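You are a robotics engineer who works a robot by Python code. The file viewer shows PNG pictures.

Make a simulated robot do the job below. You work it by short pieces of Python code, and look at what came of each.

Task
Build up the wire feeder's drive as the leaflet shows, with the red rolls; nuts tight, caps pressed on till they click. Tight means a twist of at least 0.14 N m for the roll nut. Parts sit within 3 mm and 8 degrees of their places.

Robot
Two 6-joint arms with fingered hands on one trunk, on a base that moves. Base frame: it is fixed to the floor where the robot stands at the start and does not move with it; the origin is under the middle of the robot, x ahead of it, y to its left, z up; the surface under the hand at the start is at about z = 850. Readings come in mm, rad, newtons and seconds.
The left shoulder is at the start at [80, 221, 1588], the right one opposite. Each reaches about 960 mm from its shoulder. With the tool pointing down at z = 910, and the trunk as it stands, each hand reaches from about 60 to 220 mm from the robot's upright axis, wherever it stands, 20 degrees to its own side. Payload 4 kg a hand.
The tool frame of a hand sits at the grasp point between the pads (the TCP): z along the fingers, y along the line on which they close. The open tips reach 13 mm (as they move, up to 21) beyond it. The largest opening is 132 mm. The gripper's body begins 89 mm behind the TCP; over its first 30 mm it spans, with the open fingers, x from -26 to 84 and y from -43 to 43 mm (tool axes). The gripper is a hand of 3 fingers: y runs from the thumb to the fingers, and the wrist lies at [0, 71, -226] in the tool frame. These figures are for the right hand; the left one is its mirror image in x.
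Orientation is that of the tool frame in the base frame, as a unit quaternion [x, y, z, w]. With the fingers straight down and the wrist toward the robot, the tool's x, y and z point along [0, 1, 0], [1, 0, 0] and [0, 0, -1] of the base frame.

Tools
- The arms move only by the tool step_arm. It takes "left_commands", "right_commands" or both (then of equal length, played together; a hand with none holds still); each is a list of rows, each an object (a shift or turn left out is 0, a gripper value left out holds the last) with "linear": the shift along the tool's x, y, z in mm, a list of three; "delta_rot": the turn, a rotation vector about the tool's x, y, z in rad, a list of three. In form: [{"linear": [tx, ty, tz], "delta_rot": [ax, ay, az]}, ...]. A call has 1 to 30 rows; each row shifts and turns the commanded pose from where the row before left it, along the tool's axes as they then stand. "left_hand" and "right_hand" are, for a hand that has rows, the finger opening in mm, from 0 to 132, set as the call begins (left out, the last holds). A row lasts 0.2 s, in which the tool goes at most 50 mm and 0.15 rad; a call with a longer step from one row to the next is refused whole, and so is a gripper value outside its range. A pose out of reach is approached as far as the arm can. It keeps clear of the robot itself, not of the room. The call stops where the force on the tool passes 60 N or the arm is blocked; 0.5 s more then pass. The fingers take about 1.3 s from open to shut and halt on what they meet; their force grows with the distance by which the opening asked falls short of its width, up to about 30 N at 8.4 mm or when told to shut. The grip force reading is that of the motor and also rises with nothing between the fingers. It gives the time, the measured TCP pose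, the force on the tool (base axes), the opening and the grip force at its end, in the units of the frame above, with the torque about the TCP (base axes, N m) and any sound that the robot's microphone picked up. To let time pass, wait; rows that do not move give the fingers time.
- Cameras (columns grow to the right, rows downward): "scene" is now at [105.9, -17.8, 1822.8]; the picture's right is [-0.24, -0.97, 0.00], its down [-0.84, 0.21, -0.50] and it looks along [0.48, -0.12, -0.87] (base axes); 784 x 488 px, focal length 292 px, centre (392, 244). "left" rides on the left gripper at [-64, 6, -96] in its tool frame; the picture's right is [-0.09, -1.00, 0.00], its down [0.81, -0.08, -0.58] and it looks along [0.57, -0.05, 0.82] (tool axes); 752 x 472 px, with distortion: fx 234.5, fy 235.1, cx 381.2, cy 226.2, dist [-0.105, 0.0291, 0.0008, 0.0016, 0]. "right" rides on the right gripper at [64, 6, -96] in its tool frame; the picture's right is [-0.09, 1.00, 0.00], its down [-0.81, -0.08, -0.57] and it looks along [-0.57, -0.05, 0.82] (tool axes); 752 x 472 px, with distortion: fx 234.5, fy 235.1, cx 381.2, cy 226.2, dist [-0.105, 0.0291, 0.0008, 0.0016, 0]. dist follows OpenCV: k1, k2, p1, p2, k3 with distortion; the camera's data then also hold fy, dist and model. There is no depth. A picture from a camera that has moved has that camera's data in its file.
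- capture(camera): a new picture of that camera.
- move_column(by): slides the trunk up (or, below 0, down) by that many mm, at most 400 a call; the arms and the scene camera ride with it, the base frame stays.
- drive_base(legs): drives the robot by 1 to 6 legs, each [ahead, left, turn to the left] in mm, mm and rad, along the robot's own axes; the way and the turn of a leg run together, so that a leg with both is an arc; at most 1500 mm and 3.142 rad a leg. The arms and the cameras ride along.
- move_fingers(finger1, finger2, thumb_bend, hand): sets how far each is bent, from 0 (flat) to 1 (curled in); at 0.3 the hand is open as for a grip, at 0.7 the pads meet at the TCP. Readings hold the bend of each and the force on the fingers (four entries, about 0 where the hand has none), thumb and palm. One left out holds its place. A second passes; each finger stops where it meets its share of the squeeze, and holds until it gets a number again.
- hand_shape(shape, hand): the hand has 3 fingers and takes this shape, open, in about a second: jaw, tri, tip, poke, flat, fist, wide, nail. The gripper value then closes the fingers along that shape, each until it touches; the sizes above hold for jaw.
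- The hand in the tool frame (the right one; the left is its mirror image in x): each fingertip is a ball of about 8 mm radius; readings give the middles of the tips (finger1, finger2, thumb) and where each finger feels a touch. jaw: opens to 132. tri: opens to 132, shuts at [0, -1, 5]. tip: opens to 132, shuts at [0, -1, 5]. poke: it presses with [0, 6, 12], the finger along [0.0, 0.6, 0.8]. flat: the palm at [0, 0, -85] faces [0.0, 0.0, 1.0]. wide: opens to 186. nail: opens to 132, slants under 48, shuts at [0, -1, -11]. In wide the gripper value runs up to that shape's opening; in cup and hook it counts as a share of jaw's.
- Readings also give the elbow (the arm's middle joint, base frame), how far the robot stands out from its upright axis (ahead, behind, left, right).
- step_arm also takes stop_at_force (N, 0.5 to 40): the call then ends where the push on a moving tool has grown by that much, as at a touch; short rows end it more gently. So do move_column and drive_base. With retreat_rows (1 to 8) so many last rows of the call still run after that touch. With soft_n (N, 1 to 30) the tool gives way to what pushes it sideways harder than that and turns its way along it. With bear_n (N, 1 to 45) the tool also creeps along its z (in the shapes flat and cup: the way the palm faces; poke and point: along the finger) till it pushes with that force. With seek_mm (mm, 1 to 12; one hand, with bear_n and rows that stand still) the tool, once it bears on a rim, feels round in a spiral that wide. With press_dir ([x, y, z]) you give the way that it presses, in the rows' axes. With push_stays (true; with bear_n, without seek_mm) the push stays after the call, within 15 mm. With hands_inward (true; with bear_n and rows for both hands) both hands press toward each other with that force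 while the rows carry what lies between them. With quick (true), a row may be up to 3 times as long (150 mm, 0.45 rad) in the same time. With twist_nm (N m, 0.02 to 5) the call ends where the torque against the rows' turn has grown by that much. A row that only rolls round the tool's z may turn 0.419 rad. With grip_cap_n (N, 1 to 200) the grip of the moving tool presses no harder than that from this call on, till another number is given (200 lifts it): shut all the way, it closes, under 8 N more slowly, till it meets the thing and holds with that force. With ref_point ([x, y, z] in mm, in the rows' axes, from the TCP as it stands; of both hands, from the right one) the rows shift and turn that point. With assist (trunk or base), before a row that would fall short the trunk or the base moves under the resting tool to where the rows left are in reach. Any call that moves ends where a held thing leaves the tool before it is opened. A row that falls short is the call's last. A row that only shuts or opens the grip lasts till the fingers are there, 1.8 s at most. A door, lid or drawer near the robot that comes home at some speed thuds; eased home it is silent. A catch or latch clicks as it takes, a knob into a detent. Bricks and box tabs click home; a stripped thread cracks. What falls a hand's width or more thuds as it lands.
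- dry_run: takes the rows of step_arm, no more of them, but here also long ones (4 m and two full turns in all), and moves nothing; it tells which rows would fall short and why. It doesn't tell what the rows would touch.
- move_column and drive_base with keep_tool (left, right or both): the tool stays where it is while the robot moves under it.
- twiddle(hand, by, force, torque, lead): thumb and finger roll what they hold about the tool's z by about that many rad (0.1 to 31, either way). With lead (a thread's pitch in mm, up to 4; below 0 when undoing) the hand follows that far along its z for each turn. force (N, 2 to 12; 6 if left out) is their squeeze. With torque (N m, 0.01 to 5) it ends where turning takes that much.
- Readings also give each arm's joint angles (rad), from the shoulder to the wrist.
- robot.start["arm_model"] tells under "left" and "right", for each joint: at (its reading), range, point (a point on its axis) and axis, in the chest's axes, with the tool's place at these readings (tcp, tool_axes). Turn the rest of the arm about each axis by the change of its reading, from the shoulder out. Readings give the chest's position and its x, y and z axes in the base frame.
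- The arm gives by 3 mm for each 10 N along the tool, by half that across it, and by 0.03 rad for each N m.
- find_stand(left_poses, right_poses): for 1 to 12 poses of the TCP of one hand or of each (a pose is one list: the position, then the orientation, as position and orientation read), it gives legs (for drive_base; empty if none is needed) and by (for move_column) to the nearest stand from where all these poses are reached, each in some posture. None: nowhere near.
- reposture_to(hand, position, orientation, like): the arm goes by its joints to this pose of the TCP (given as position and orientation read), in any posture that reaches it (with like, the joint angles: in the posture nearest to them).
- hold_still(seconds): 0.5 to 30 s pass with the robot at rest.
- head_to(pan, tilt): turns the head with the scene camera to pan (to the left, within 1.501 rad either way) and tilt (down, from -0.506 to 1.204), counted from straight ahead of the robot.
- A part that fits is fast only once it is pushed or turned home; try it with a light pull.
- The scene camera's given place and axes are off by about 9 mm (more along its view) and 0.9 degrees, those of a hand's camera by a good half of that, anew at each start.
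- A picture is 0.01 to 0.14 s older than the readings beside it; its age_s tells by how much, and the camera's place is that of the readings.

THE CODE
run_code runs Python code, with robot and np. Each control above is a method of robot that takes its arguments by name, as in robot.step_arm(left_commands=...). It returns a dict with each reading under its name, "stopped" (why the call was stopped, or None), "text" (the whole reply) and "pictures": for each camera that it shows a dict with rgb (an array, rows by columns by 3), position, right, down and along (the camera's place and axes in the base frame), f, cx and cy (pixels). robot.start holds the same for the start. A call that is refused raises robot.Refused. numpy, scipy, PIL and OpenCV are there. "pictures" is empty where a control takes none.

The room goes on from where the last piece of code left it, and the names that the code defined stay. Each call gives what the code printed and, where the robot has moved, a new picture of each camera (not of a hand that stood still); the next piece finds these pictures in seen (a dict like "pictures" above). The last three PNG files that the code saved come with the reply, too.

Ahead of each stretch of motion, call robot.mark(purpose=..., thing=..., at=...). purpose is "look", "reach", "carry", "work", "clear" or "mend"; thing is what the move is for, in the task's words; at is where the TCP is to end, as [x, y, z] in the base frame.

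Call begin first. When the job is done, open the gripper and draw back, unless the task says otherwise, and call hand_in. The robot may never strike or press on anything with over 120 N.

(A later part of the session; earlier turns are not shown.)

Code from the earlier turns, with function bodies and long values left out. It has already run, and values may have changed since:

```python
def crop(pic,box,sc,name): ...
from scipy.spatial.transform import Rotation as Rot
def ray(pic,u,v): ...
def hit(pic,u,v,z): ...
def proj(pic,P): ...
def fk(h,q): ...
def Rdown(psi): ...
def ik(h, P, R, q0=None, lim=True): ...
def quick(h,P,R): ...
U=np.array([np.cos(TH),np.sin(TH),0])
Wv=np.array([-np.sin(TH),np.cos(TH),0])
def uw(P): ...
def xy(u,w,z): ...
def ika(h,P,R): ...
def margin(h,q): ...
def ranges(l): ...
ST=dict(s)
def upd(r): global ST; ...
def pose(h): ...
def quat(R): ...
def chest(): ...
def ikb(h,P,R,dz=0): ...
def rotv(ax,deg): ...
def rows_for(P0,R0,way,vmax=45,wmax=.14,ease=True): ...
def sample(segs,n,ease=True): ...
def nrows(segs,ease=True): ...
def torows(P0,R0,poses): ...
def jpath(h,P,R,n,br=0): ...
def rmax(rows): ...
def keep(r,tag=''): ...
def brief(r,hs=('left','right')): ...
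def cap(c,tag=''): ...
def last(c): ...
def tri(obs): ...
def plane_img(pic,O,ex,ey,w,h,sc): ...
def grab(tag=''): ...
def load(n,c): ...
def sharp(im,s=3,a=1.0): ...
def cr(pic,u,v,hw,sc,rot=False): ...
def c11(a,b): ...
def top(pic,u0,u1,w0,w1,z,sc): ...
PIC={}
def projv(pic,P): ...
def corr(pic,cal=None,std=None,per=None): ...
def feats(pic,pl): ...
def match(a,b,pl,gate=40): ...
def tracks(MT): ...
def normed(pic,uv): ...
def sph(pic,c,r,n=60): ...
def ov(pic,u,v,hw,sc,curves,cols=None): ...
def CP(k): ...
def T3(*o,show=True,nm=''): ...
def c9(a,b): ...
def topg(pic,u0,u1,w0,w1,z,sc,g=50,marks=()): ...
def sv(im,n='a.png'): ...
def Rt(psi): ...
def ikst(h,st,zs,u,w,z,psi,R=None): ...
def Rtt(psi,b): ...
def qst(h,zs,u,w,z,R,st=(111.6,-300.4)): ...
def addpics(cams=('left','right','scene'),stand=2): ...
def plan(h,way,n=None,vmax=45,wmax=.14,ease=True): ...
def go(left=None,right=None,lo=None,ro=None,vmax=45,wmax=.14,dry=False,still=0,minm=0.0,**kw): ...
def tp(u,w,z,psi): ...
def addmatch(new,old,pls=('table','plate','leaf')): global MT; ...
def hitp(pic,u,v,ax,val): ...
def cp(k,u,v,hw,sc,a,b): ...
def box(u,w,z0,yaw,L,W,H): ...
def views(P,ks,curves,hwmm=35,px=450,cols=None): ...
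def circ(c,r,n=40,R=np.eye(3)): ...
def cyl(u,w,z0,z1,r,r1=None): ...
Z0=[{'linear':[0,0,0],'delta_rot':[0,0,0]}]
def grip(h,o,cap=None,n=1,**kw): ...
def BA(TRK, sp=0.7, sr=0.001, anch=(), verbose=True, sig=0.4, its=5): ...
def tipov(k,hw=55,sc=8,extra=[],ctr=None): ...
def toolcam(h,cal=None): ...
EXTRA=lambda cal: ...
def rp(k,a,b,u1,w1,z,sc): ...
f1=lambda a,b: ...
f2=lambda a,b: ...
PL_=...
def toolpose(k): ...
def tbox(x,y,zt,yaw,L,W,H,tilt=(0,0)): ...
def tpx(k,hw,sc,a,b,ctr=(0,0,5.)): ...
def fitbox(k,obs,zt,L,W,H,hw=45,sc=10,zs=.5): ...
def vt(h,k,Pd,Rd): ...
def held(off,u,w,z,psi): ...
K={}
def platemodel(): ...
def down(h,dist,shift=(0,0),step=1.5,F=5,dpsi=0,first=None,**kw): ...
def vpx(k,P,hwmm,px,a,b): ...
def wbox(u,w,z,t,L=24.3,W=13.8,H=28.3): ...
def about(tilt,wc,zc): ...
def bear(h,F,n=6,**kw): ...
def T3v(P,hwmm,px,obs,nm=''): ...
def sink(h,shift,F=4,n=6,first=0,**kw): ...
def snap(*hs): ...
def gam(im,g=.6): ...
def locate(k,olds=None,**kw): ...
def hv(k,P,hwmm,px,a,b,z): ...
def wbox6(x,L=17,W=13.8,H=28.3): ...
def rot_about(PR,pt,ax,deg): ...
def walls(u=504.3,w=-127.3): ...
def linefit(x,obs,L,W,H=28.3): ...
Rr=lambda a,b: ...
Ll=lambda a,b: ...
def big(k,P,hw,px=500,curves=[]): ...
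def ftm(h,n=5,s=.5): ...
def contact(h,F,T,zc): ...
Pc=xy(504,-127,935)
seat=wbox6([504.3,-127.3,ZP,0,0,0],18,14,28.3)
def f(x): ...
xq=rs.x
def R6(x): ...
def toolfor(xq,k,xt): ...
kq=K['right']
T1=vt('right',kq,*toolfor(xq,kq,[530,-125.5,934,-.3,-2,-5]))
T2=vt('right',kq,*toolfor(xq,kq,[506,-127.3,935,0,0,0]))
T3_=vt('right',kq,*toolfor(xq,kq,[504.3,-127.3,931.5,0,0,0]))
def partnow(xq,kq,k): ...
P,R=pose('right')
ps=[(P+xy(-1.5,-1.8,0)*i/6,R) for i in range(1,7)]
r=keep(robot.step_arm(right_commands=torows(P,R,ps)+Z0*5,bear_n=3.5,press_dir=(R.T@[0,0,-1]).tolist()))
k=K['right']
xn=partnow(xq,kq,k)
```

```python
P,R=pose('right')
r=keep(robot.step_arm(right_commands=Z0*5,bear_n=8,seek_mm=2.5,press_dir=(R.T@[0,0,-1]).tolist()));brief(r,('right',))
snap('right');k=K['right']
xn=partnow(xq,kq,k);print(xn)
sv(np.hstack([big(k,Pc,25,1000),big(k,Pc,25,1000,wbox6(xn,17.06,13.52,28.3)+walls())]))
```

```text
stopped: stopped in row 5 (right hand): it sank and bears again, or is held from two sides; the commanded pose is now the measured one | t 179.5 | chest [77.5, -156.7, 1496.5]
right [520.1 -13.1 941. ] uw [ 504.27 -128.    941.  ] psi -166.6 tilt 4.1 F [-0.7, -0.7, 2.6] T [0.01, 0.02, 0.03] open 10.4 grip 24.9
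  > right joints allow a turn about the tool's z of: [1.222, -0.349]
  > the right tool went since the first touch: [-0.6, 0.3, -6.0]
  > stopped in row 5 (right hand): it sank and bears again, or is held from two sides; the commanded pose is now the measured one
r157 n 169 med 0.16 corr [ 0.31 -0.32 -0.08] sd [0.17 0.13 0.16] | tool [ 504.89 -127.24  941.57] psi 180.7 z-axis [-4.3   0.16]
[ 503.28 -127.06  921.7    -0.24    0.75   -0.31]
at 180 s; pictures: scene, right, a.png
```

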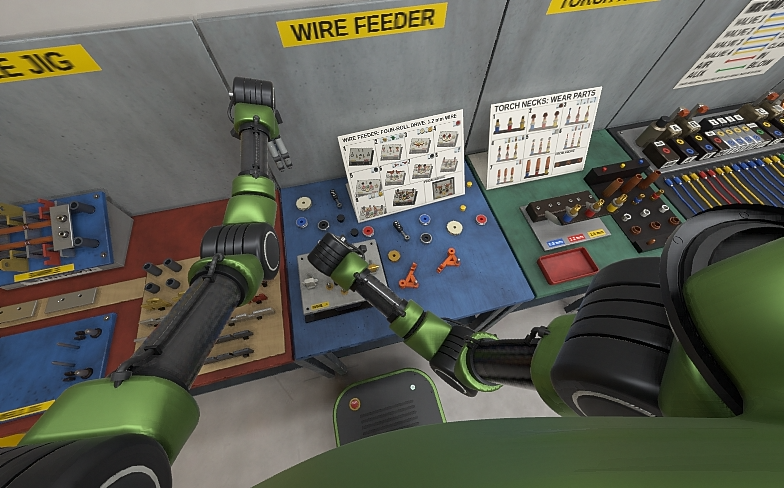

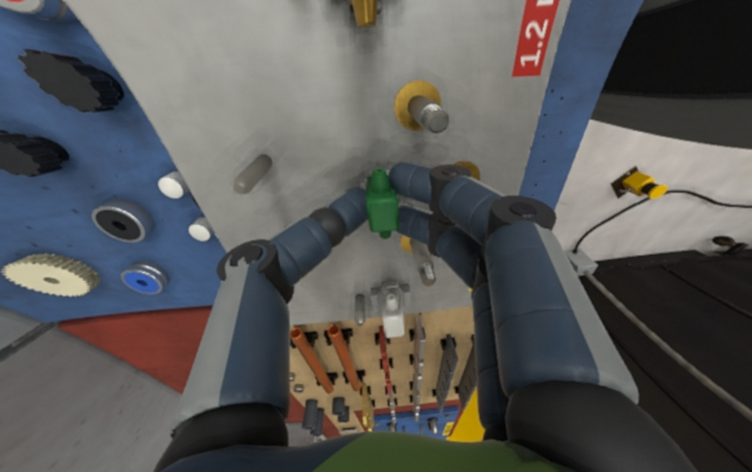

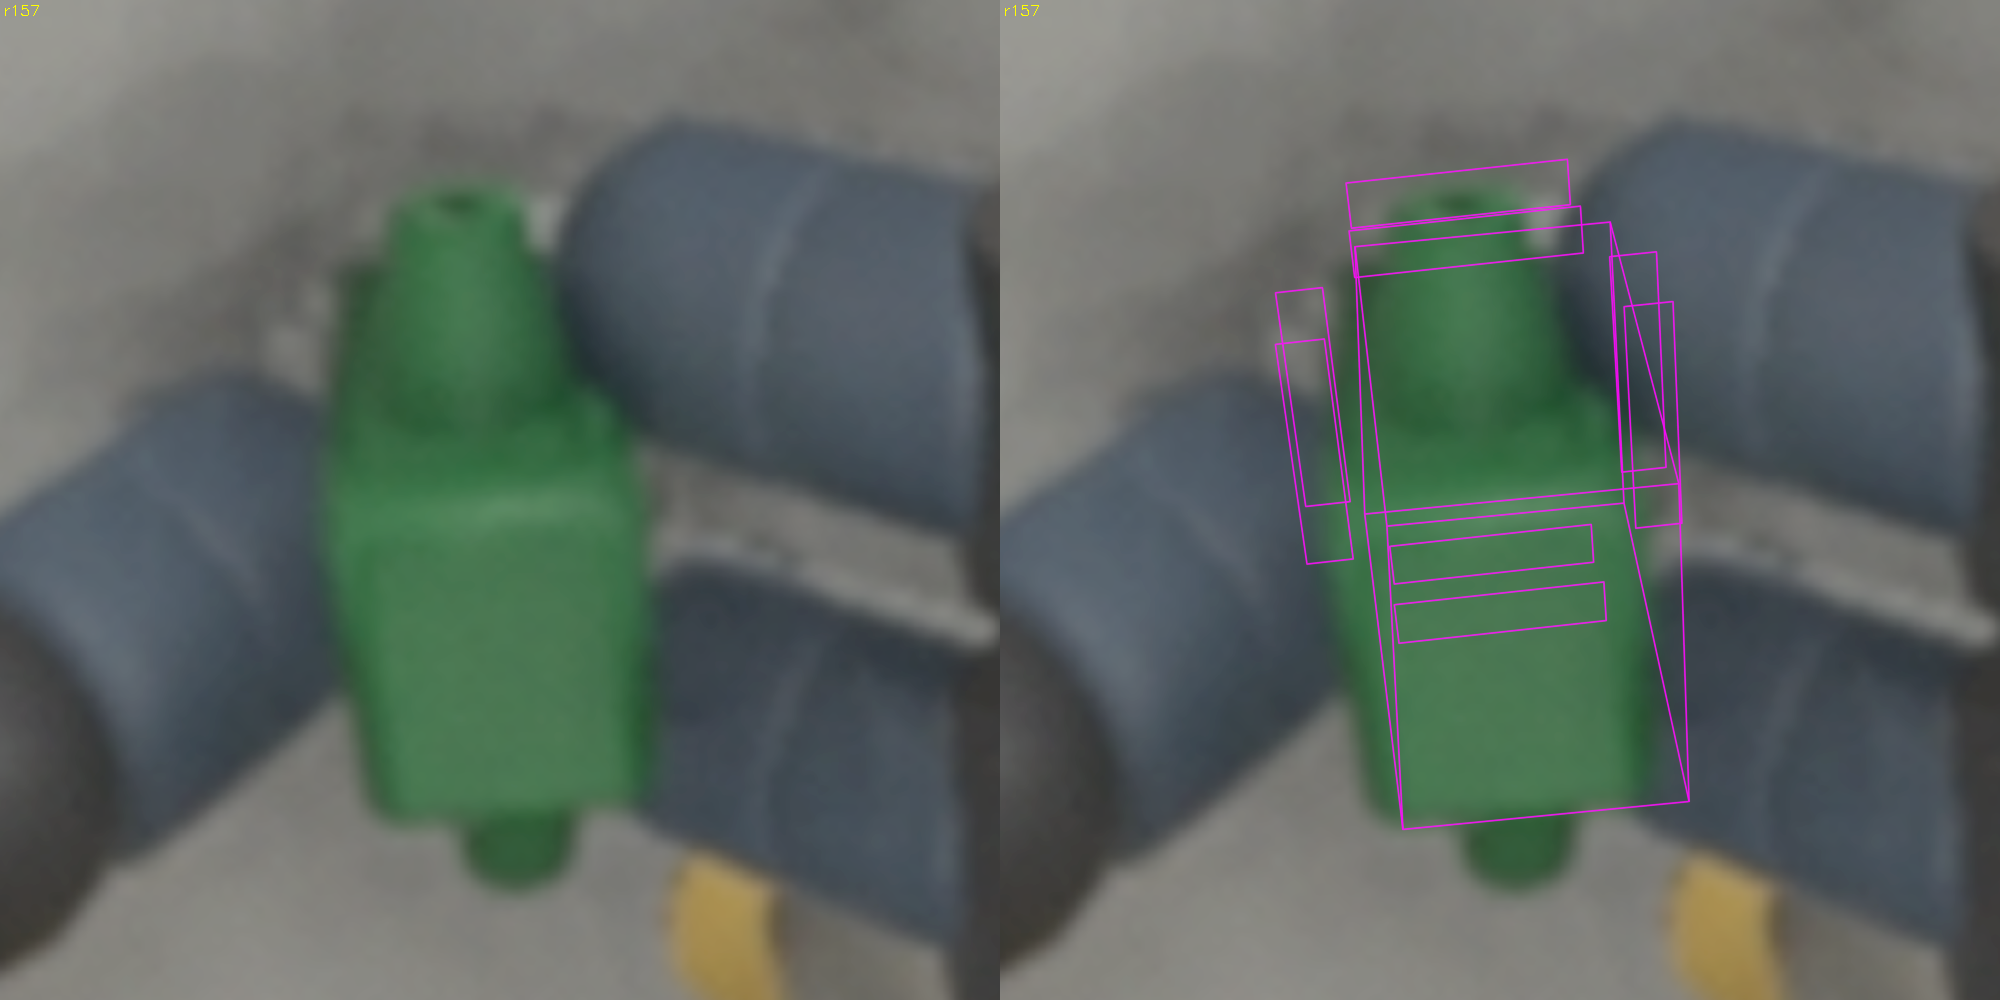

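```python
def rng(h,u,w,z,dz,mm=.12):
    ok=[]
    for psi in range(60,310,5):
        o=ikb(h,*tp(u,w,z,psi),dz)
        if o and o[0][1]>=mm: ok.append(psi)
    if not ok: return '-'
    s=[];a=ok[0];b=a
    for p_ in ok[1:]:
        if p_==b+5:b=p_
        else:s.append(f'{a}-{b}');a=b=p_
    s.append(f'{a}-{b}');return ','.join(s)
import time;t0=time.time()
J=[('right','pinion',565,-305,865),('right','gearR',620,-541,865),('left','gearL',858,-36,865),('right','redA',679,-241,866),('left','redA',679,-241,866),('right','redB',630,-644,866),('left','nutA',754,-156,872),('right','nutB',683,-193,872),('left','nutB',683,-193,872),('left','blackL',740,-93,866),('left','capW',673,-121,866),
('right','shP',458.6,-127.8,937),('right','shR',483.5,-167.4,937),('right','shRhi',483.5,-167.4,990),('left','shL',483.7,-88,937),('left','shLhi',483.7,-88,990)]
for h,nm_,u,w,z in J: print(h,nm_,[ (dz,rng(h,u,w,z,dz)) for dz in (0,-60,-120,-190)])
print(time.time()-t0)
```

```text
right pinion [(0, '75-180,205-305'), (-60, '90-175,205-290'), (-120, '105-175,205-275'), (-190, '120-175,210-260')]
right gearR [(0, '60-150,175-305'), (-60, '60-150,175-275'), (-120, '70-150,180-255'), (-190, '85-145,180-245')]
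left gearL [(0, '-'), (-60, '-'), (-120, '-'), (-190, '145-160,185-200')]
right redA [(0, '100-185,205-290'), (-60, '65-180,210-305'), (-120, '90-180,210-300'), (-190, '105-180,210-285')]
left redA [(0, '100-140,165-205'), (-60, '70-140,165-235'), (-120, '60-140,165-260'), (-190, '60-135,170-255')]
right redB [(0, '60-140,165-255'), (-60, '60-140,165-295'), (-120, '60-140,170-255'), (-190, '65-135,170-240')]
left nutA [(0, '-'), (-60, '110-150,175-215'), (-120, '85-150,175-240'), (-190, '65-145,175-260')]
right nutB [(0, '115-190,210-285'), (-60, '85-185,210-305'), (-120, '90-185,215-305'), (-190, '110-185,215-290')]
left nutB [(0, '85-145,170-225'), (-60, '60-145,170-255'), (-120, '60-140,170-280'), (-190, '60-140,175-255')]
left blackL [(0, '120-155,175-210'), (-60, '90-155,180-245'), (-120, '65-155,180-270'), (-190, '60-150,185-275')]
left capW [(0, '70-150,175-255'), (-60, '60-150,175-290'), (-120, '60-150,175-270'), (-190, '75-145,180-250')]
right shP [(0, '125-205,230-305'), (-60, '135-200,235-300'), (-120, '150-200,235-285'), (-190, '165-195,240-270')]
right shR [(0, '120-195,225-305'), (-60, '130-195,225-290'), (-120, '145-195,230-280'), (-190, '160-190,230-260')]
right shRhi [(0, '130-195,225-295'), (-60, '140-195,230-280'), (-120, '155-190,230-265'), (-190, '185-190,235-235')]
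left shL [(0, '70-145,175-250'), (-60, '80-145,175-240'), (-120, '95-140,175-225'), (-190, '115-140,180-205')]
left shLhi [(0, '80-145,175-240'), (-60, '90-140,175-225'), (-120, '110-140,180-210'), (-190, '-')]
4.967973709106445
at 180 s; pictures: none, as the robot has not moved
```

```python
P,R=pose('right')
robot.mark(purpose='clear',thing='green wire guide',at=(P+[0,0,35]).tolist())
r=keep(robot.step_arm(right_commands=torows(P,R,[(P,R),(P+[0,0,6],R),(P+[0,0,20],R),(P+[0,0,36],R)]),right_hand=40));brief(r,('right',))
snap('right');kg=K['right']
robot.mark(purpose='reach',thing='yellow pinion',at=xy(565,-305,905).tolist())
r=go(right=[tp(520,-170,990,178),tp(562,-298,985,169),tp(565,-305,905,168)],ro=58)
snap('right');k=K['right']
Pp=xy(564.8,-305.1,860)
sv(np.hstack([big(kg,Pc,25,800,seat),big(k,Pp,35,800,cyl(564.8,-305.1,851.5,863,20.5))]))
```

```text
stopped: None | t 181.6 | chest [77.3, -156.5, 1496.6]
right [521.7 -13.3 977.6] uw [ 505.79 -128.55  977.6 ] psi -166.4 tilt 4.1 F [-0.3, 0.2, 0.3] T [0.02, 0.0, -0.04] open 40.9 grip 0.1
  > right joints allow a turn about the tool's z of: [1.047, -0.349]
r158 n 227 med 0.15 corr [-0.04 -0.28  0.56] sd [0.16 0.12 0.14] | tool [ 504.77 -127.5   977.73] psi 180.7 z-axis [-4.13  0.18]
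stopped: None | t 184.3 | chest [76.3, -157.5, 1496.6]
right [ 616.8 -172.5  903.9] uw [ 563.26 -304.86  903.9 ] psi -179.2 tilt 0.1 F [0.6, 0.8, -0.2] T [-0.01, 0.01, 0.01] open 57.3 grip 0.1
  > right joints allow a turn about the tool's z of: [1.571, -0.175]
r159 n 124 med 0.06 corr [-1.04 -0.75 -0.3 ] sd [0.22 0.22 0.27] | tool [ 563.69 -304.3   903.19] psi 168.0 z-axis [0.06 0.06]
at 184 s; pictures: scene, right, a.png
```

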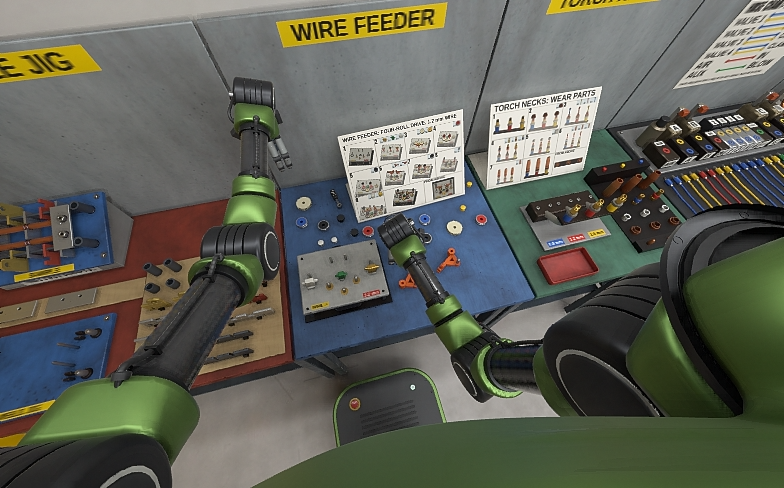

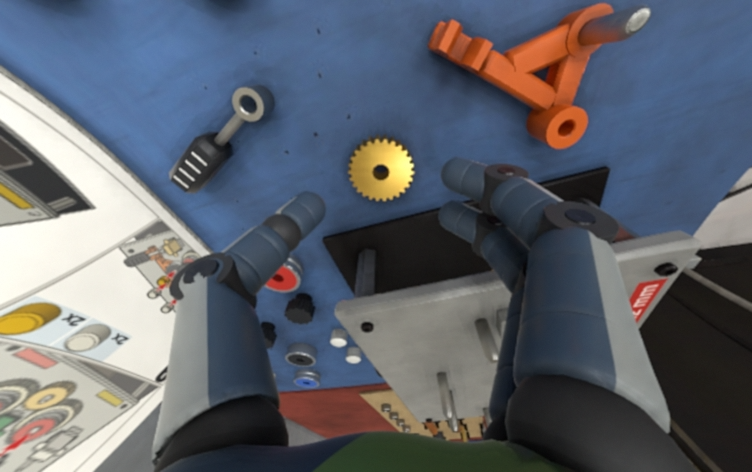

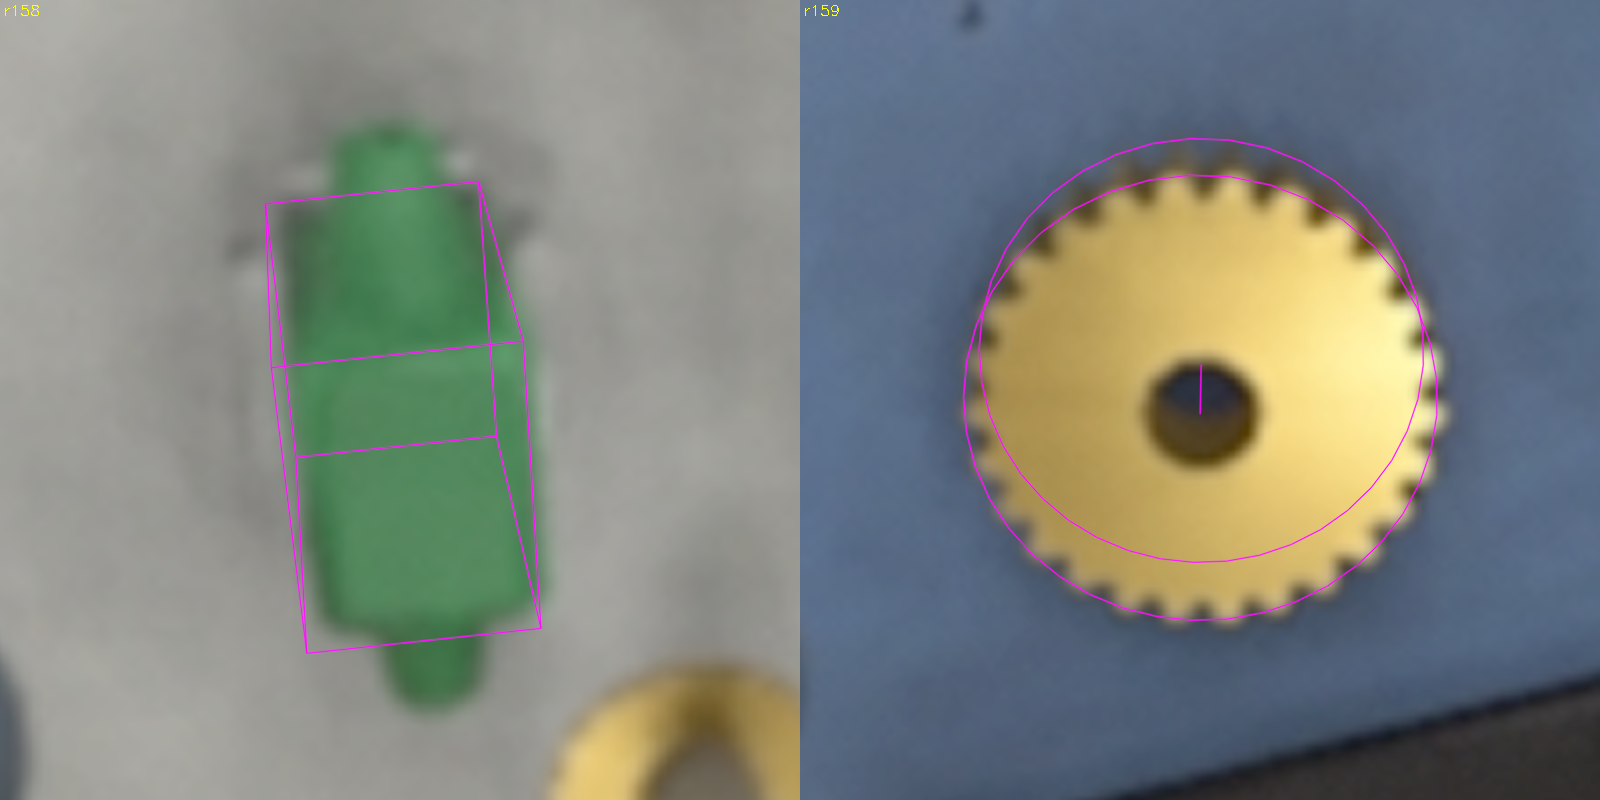

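```python
def yc(R): return -0.5+((R+7)-np.sqrt((R+7)**2-144))/2
k=K['right'];c=hv(k,Pp,35,800,1202,413,863);print(c)
tg=vt('right',k,*held((0,yc(20.5)),c[0],c[1],865.2,168))
r=go(right=[tg],vmax=16)
r=grip('right',0,25,n=2)
snap('right');k=K['right']
tc=toolcam('right')
sv(gam(tipov(k,70,7,extra=[circ([0,yc(20.5),2.2],20.5),circ([0,yc(20.5),2.2],4.5)]),.7))
```

```text
[ 564.6  -305.08  863.  ]
stopped: None | t 185.4 | chest [76.4, -157.4, 1496.7]
right [ 619.3 -171.5  865.6] uw [ 565.91 -304.44  865.6 ] psi -179.2 tilt 0.2 F [-0.7, 0.0, 0.0] T [0.01, 0.02, 0.0] open 57.3 grip 0.0
  > right joints allow a turn about the tool's z of: [1.92, -0.175]
stopped: None | t 187.4 | chest [76.4, -157.5, 1496.6]
right [ 619.2 -171.6  865.4] uw [ 565.79 -304.52  865.4 ] psi -179.2 tilt 0.1 F [0.6, -0.1, 0.0] T [0.01, 0.01, 0.02] open 32.4 grip 25.4
  > right joints allow a turn about the tool's z of: [1.92, -0.175]
  tips [[12.1, 24.0, 4.8], [-11.8, 21.7, 5.3], [1.0, -24.2, 3.2]] ff [11.5, 12.2, 0.1, 0.1, 23.1, 0.0] [('right_touch', [[8.7, 19.8, 4.8], [-9.8, 18.2, 4.8], [-0.5, -16.8, 2.5]])]
r160 n 178 med 0.06 corr [0.22 0.92 0.12] sd [0.23 0.13 0.26] | tool [ 566.12 -303.82  866.47] psi 167.9 z-axis [0.05 0.03]
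at 187 s; pictures: scene, right, a.png
```

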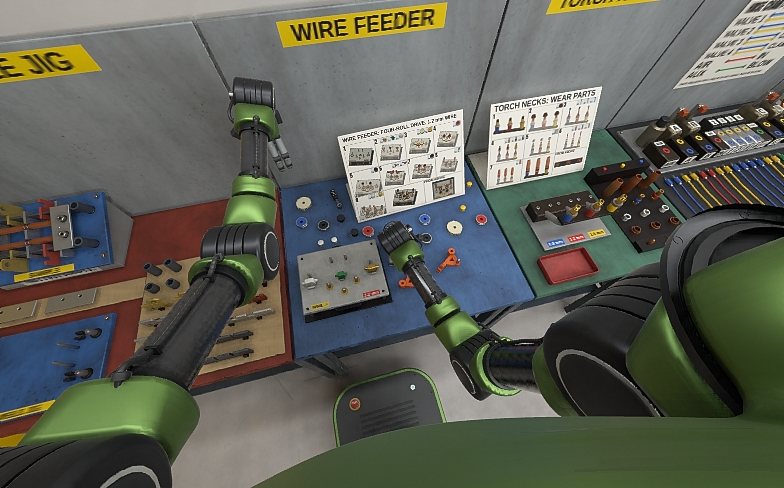

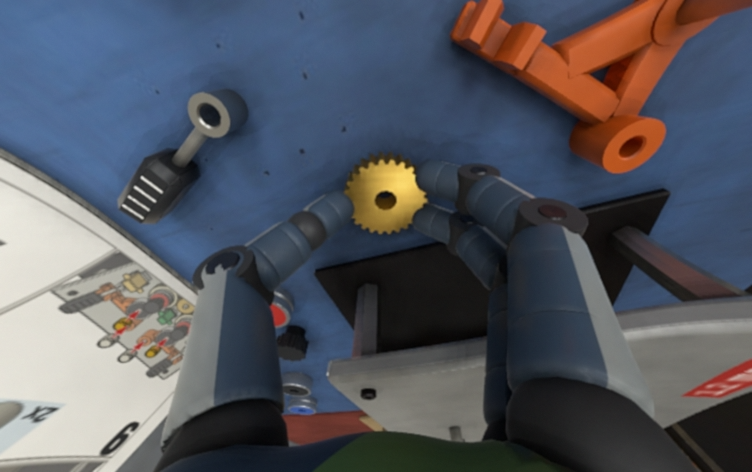

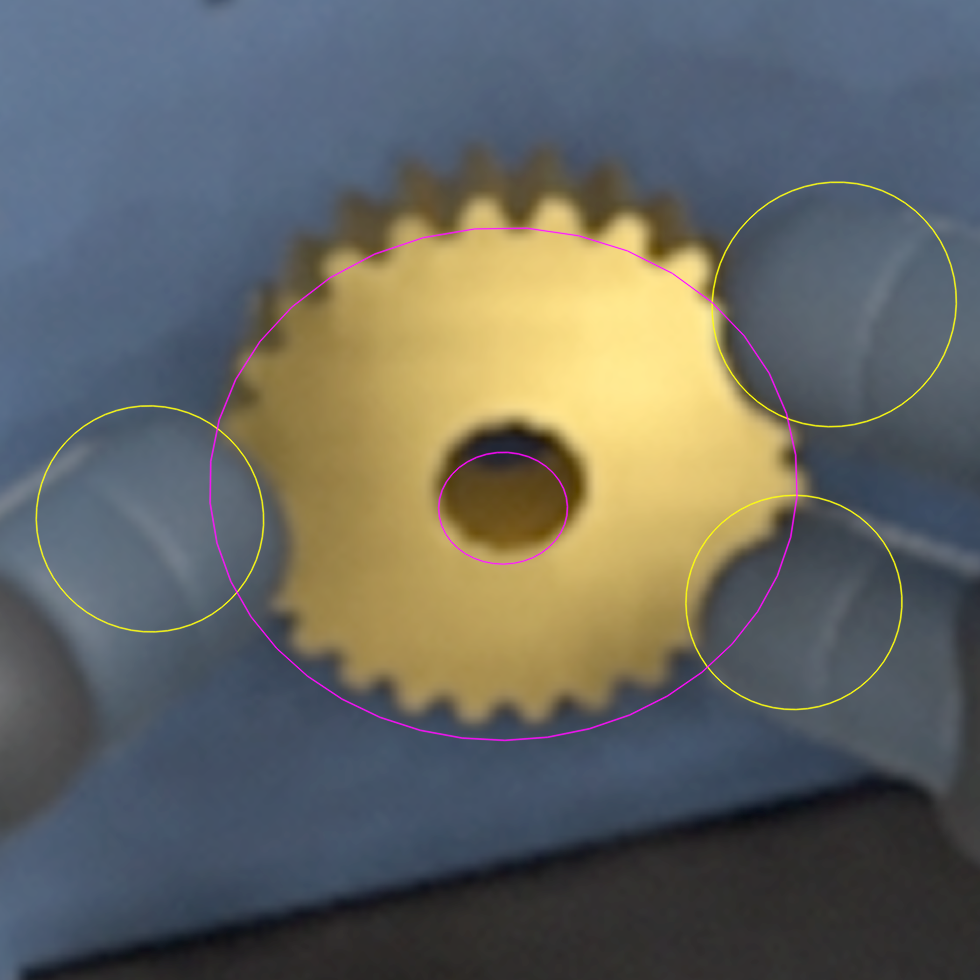

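```python
def inhand(k,hw,sc,a,b,z):
    tc=toolcam(PIC[k]['cam']);return hit(tc,*tpx(k,hw,sc,a,b),z)
def circ3(T):
    T=np.array(T)[:,:2];A=2*(T[1:]-T[0]);b=(T[1:]**2).sum(1)-(T[0]**2).sum();c=np.linalg.solve(A,b);return c,np.linalg.norm(T[0]-c)
off=inhand(k,70,7,511,485,3.4);print(off,circ3(ST['right_touch']))
P,R=pose('right');Pv,Rv=toolpose(k);d=P-Pv
Ph,Rh=held(off,*PL_['shP'],960.5,145)
robot.mark(purpose='carry',thing='yellow pinion',at=Ph.tolist())
r=go(right=[tp(566,-306,935,166),tp(552,-285,985,162),(Ph+xy(8,-14,24),Rt(147)),(Ph,Rh)])
snap('right');k=K['right']
Pv,Rv=toolpose(k);print(uw(Pv+Rv@off))
sv(np.hstack([gam(tipov(k,70,6,extra=[circ(off,20.5),circ(off,4.5)]),.7),big(k,xy(*PL_['shP'],945),45,840,platemodel())]))
```

```text
[1.17 1.58 3.4 ] (array([0.89, 2.31]), np.float64(19.156700182031642))
stopped: None | t 189.8 | chest [76.2, -157.1, 1496.7]
right [477.5 -21.7 960.2] uw [ 460.83 -126.95  960.2 ] psi 157.8 tilt 0.4 F [0.0, 0.5, -1.2] T [-0.03, 0.0, 0.01] open 32.4 grip 24.5
  > right joints allow a turn about the tool's z of: [0.524, -1.047]
r161 n 135 med 0.09 corr [-0.6  -0.13 -0.04] sd [0.23 0.13 0.3 ] | tool [ 460.41 -126.58  960.41] psi 144.9 z-axis [-0.07  0.23]
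[ 458.44 -126.61  957.01]
at 190 s; pictures: scene, right, a.png
```

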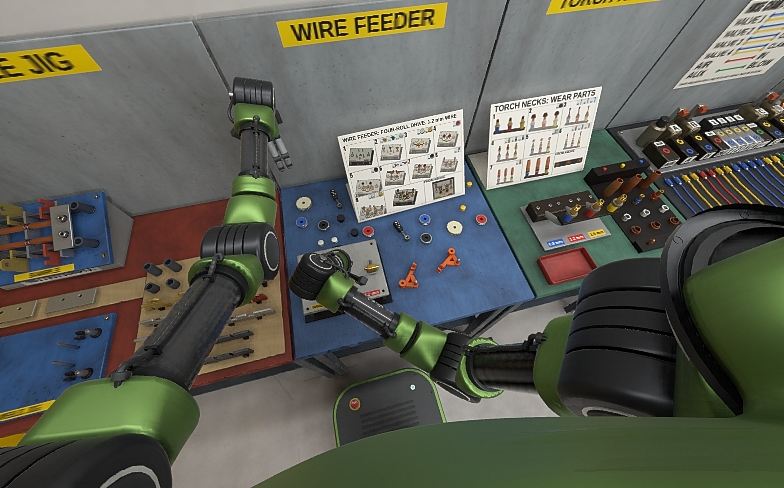

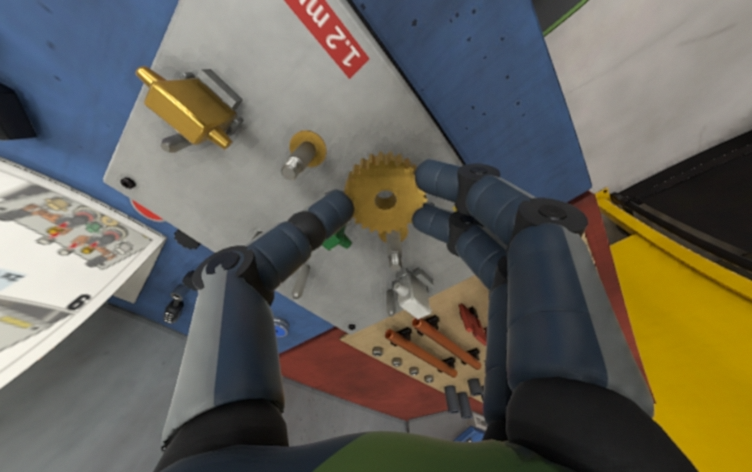

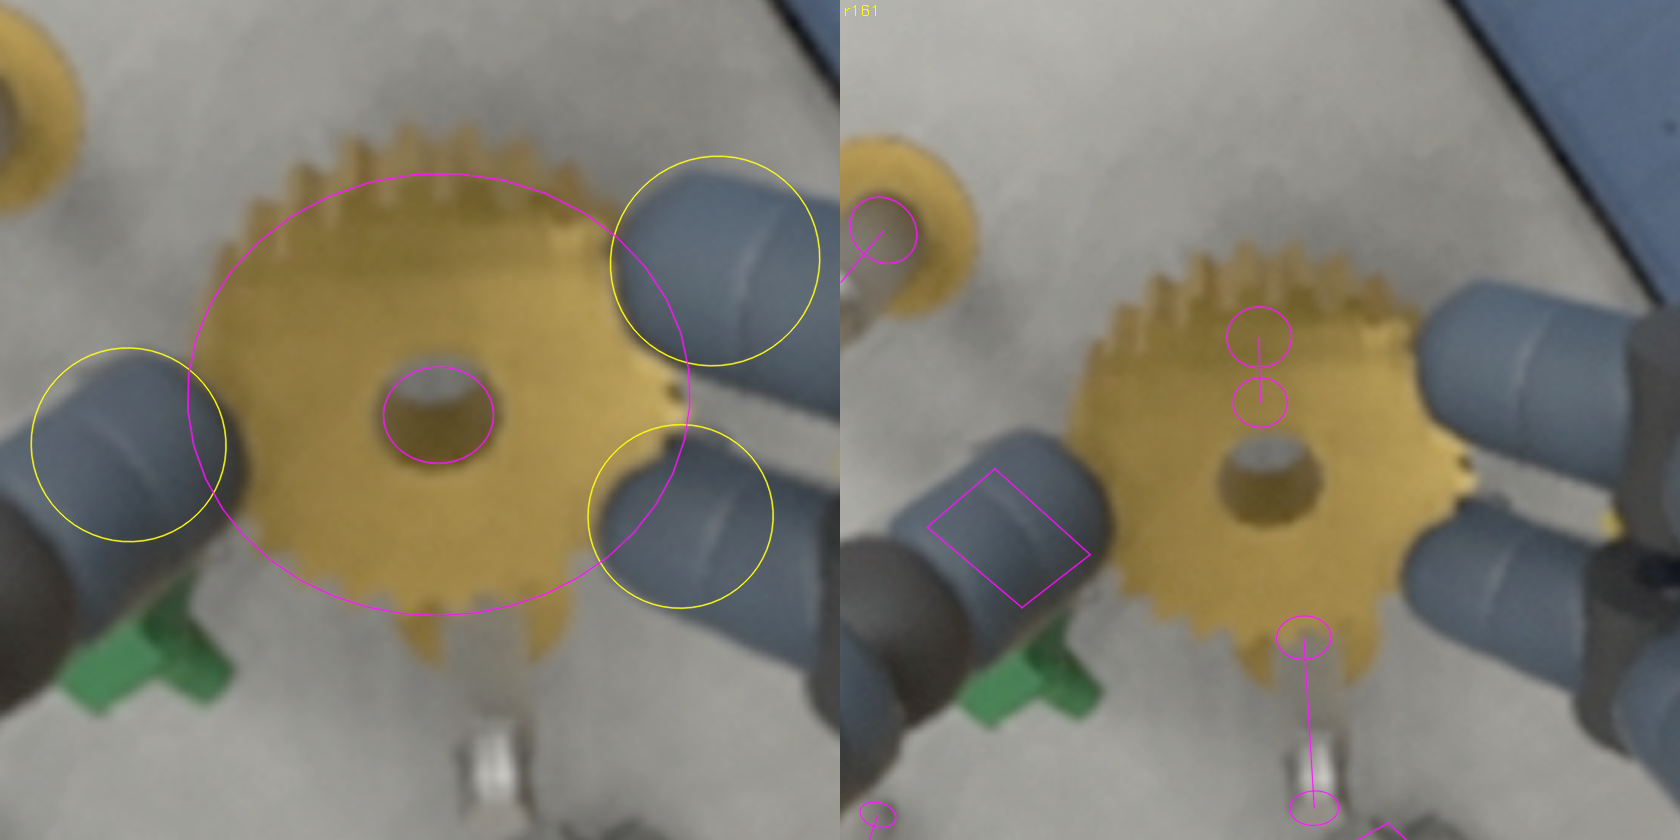

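```python
robot.mark(purpose='carry',thing='yellow pinion',at=(Ph-[0,0,22]).tolist())
r=down('right',25,shift=(0.1,-1.4),step=3,F=4,first=1.5)
snap('right');k=K['right']
Pv,Rv=toolpose(k);print(uw(Pv+Rv@off))
sv(np.hstack([gam(tipov(k,70,6,extra=[circ(off,20.5),circ(off,4.5)]),.7),big(k,xy(*PL_['shP'],945),45,840,platemodel())]))
```

```text
stopped: stopped in row 6 (right hand): the force on the tool changed by as much as was asked; the commanded pose now lies on the row's line, as far along as the tool got | t 191.4 | chest [76.1, -156.0, 1497.9]
right [478.4 -23.5 950.3] uw [ 461.31 -128.9   950.3 ] psi 157.8 tilt 0.3 F [-1.6, 2.2, -2.8] T [0.03, 0.03, 0.03] open 31.7 grip 25.1
  > right joints allow a turn about the tool's z of: [0.524, -1.047]
  > stopped in row 6 (right hand): the force on the tool changed by as much as was asked; the commanded pose now lies on the row's line, as far along as the tool got
  sank 9.900000000000091 tips [[12.1, 24.0, 4.8], [-11.8, 21.7, 5.3], [1.0, -24.2, 3.2]] ff [11.8, 13.2, 0.1, 0.0, 20.8, 0.0]
r162 n 128 med 0.07 corr [-0.05 -0.96  0.59] sd [0.24 0.13 0.3 ] | tool [ 461.03 -126.76  951.04] psi 144.9 z-axis [-0.14  0.17]
[ 459.05 -126.8   947.64]
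at 191 s; pictures: scene, right, a.png
```

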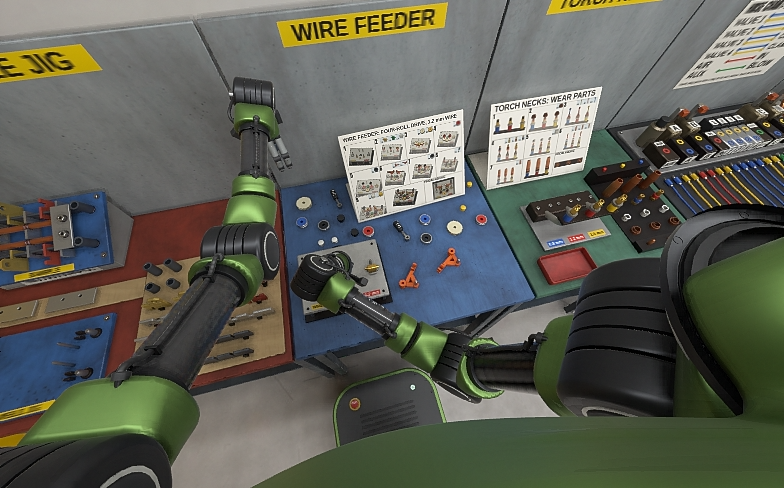

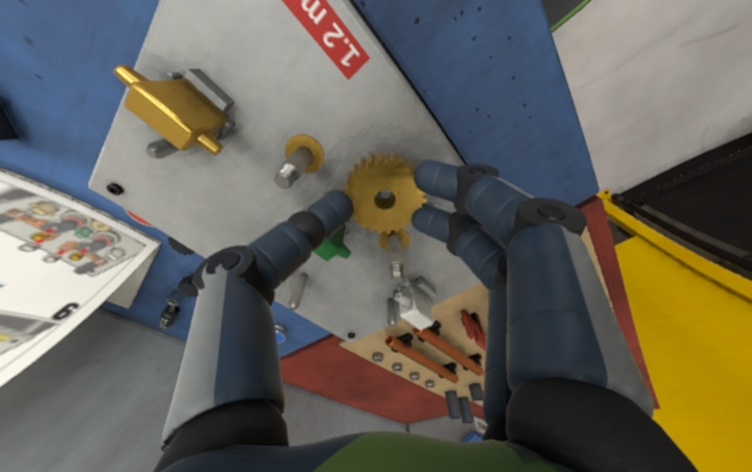

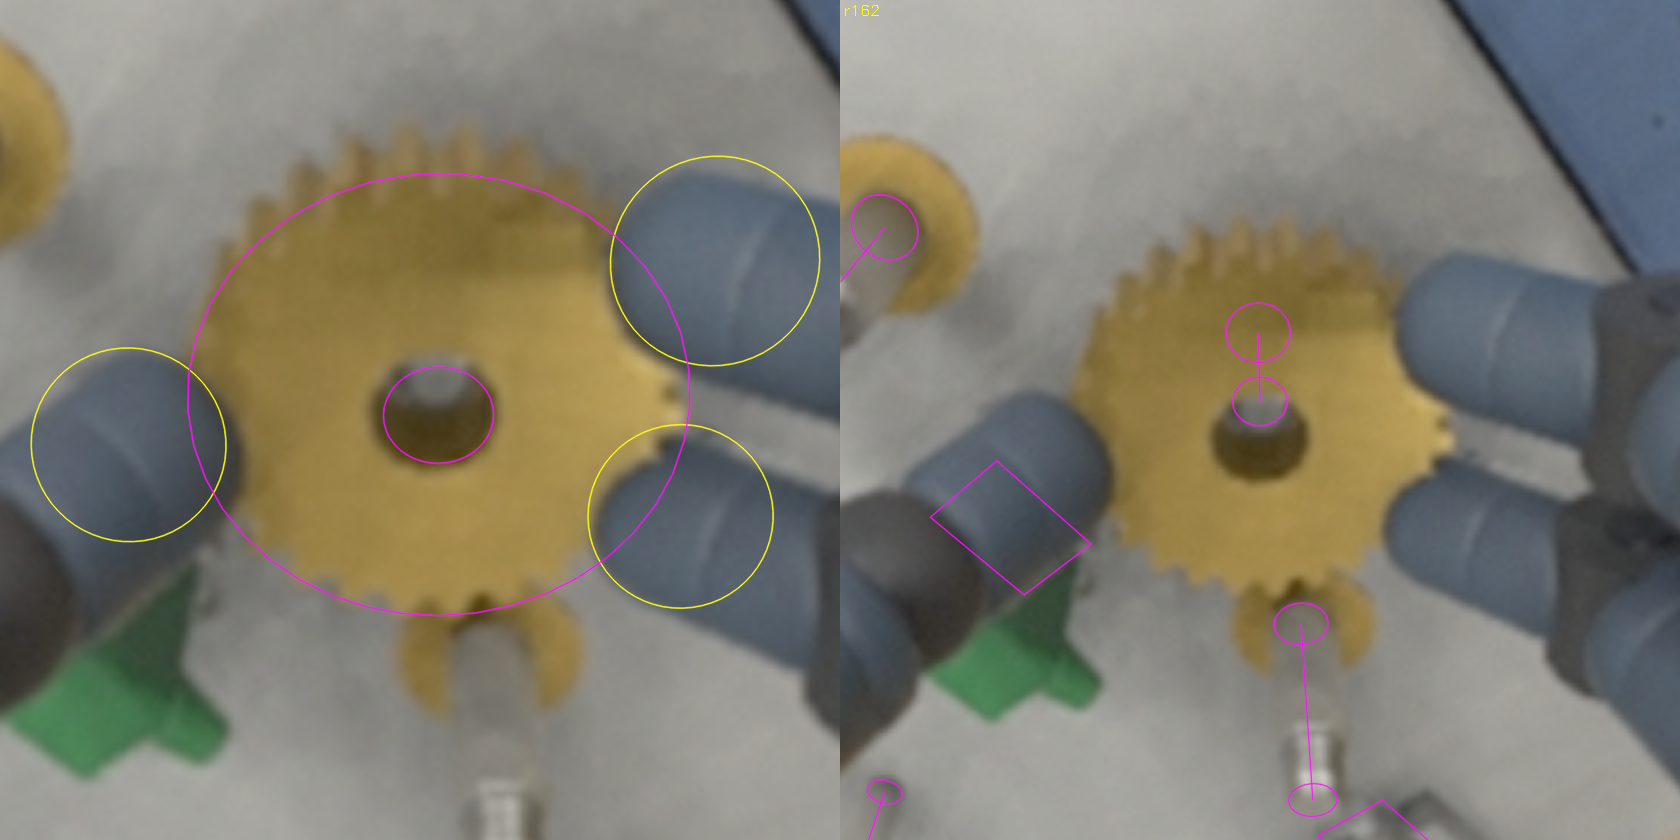

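```python
P,R=pose('right')
r=sink('right',(-0.3,0.8),F=5,n=7,first=2,soft_n=1)
snap('right');k=K['right']
Pv,Rv=toolpose(k);print(uw(Pv+Rv@off))
sv(np.hstack([gam(tipov(k,70,6,extra=[circ(off,20.5),circ(off,4.5)]),.7),big(k,xy(*PL_['shP'],945),45,840,platemodel())]))
```

```text
stopped: None | t 193.3 | chest [76.2, -156.4, 1498.0]
right [476.7 -22.7 936.6] uw [ 459.82 -127.75  936.6 ] psi 157.8 tilt 0.2 F [-0.3, -0.3, 3.0] T [0.0, 0.02, -0.01] open 31.7 grip 25.1
  > right joints allow a turn about the tool's z of: [0.524, -1.047]
  sank 13.699999999999932 ff [11.5, 13.1, 0.0, 0.0, 22.9, 0.0]
r163 n 154 med 0.07 corr [-0.84 -0.52  0.06] sd [0.1  0.14 0.34] | tool [ 460.86 -126.63  936.84] psi 144.9 z-axis [0.04 0.16]
[ 458.89 -126.67  933.44]
at 193 s; pictures: scene, right, a.png
```

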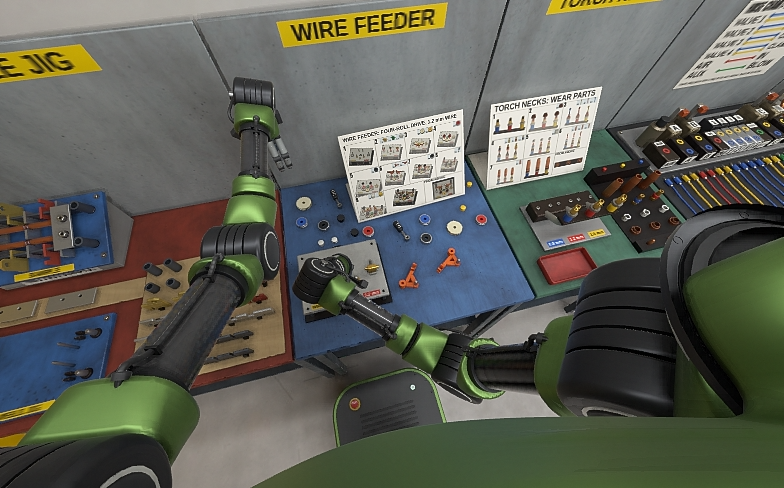

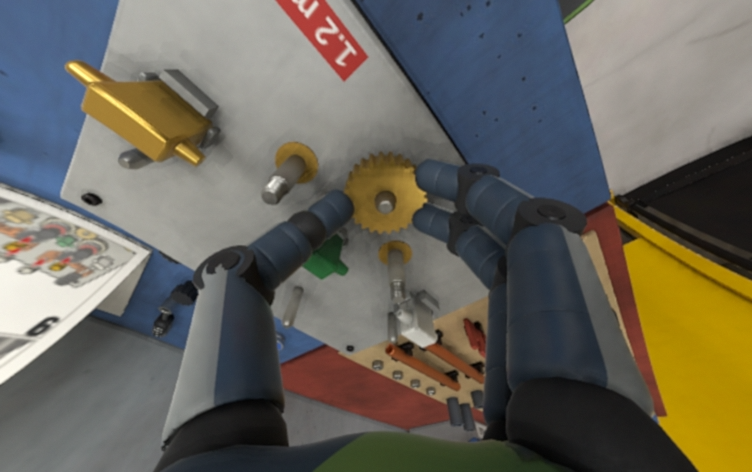

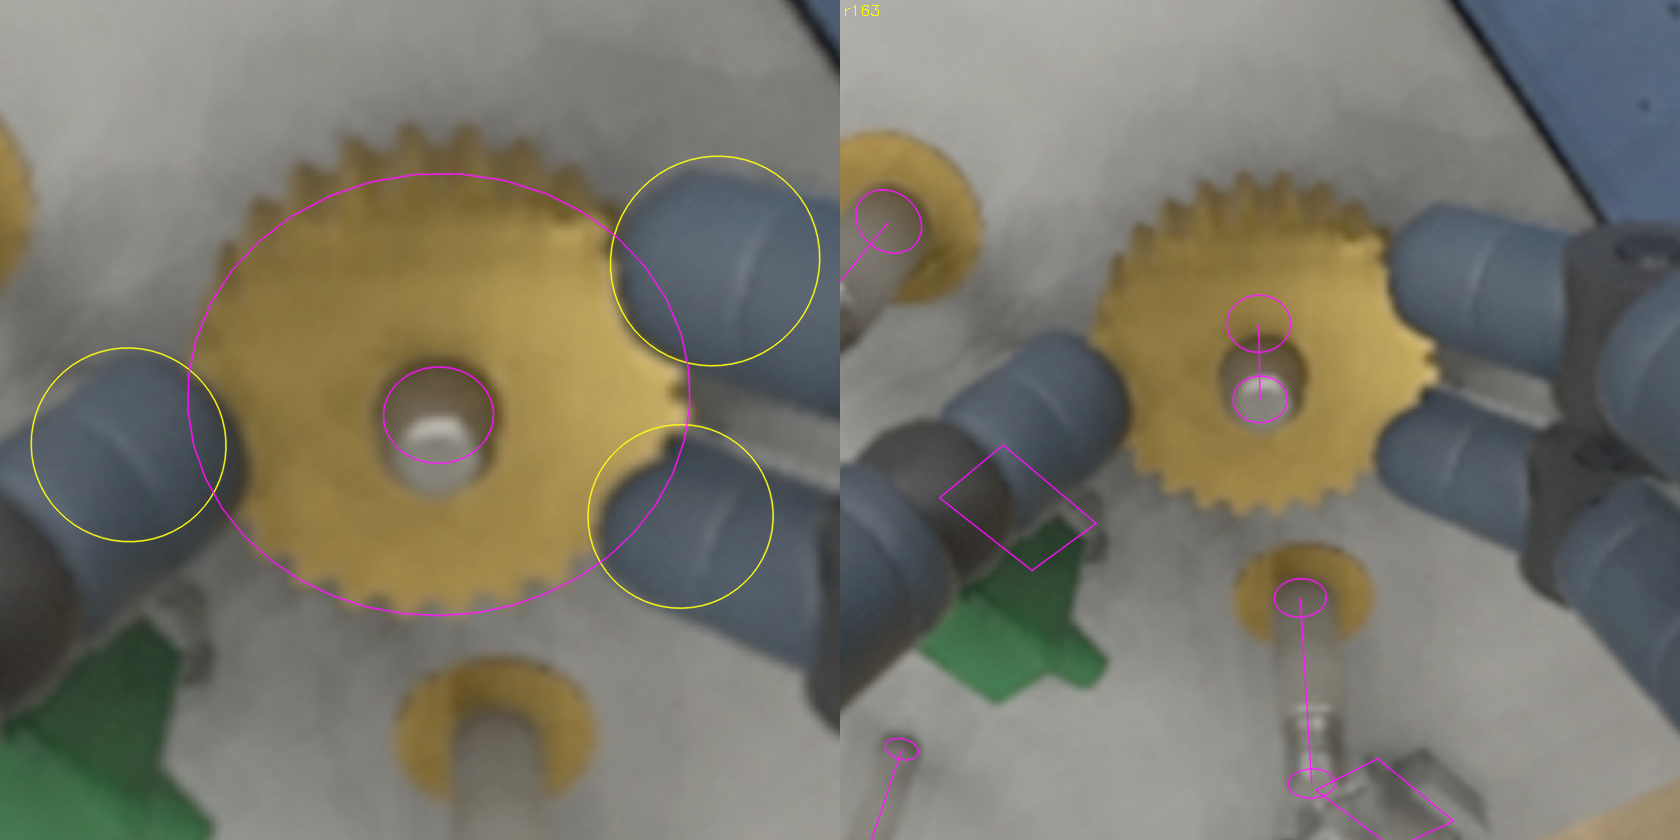

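```python
P,R=pose('right')
def release(h,o,up,thing,hold=1):
    P,R=pose(h);robot.mark(purpose='clear',thing=thing,at=(P+[0,0,up]).tolist())
    zs=[0]*hold+[z for z in (5,17,35,60,90) if z<up-4]+[up]
    r=keep(robot.step_arm(**{h+'_commands':torows(P,R,[(P+[0,0,z],R) for z in zs]),h+'_hand':o}));brief(r,(h,));return r
print(rng('right',620,-541,1100,0),rng('right',620,-541,910,-190),rng('left',858,-36,900,-190),ikb('left',*tp(858.5,-36.3,865,195),-190),ikb('left',*tp(858.5,-36.3,865,192),-200))
r=release('right',42,40,'yellow pinion')
robot.mark(purpose='reach',thing='cream gears',at=xy(620,-541,910).tolist())
r=go(right=[tp(500,-230,1030,142),tp(620,-541,1105,132)],ro=70,vmax=48)
```

```text
95-145,180-235 95-145,180-235 135-160,185-210 [(array([-0.16,  1.07,  0.  ,  0.4 , -0.35, -0.85, -2.58]), np.float64(0.36)), (array([-0.16,  1.07,  0.  ,  0.4 ,  2.79,  0.85,  0.57]), np.float64(0.08))] [(array([-0.15,  1.04,  0.  ,  0.5 , -0.29, -0.89, -2.67]), np.float64(0.33)), (array([-0.15,  1.04,  0.  ,  0.5 ,  2.85,  0.89,  0.47]), np.float64(0.02))]
stopped: None | t 195.4 | chest [76.2, -156.4, 1497.9]
right [477.6 -22.7 975.8] uw [ 460.7  -127.95  975.8 ] psi 157.8 tilt 0.2 F [0.5, -0.1, 0.5] T [0.02, 0.0, 0.0] open 42.2 grip 0.0
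  > right joints allow a turn about the tool's z of: [0.349, -1.047]
stopped: None | t 198.3 | chest [77.1, -157.3, 1497.6]
right [ 724.7 -391.5 1107.4] uw [ 619.95 -542.33 1107.4 ] psi 144.8 tilt 0.0 F [0.1, -0.1, -0.3] T [0.0, 0.0, 0.01] open 69.3 grip 0.1
  > right joints allow a turn about the tool's z of: [0.873, -0.349]
at 198 s; pictures: scene, right
```

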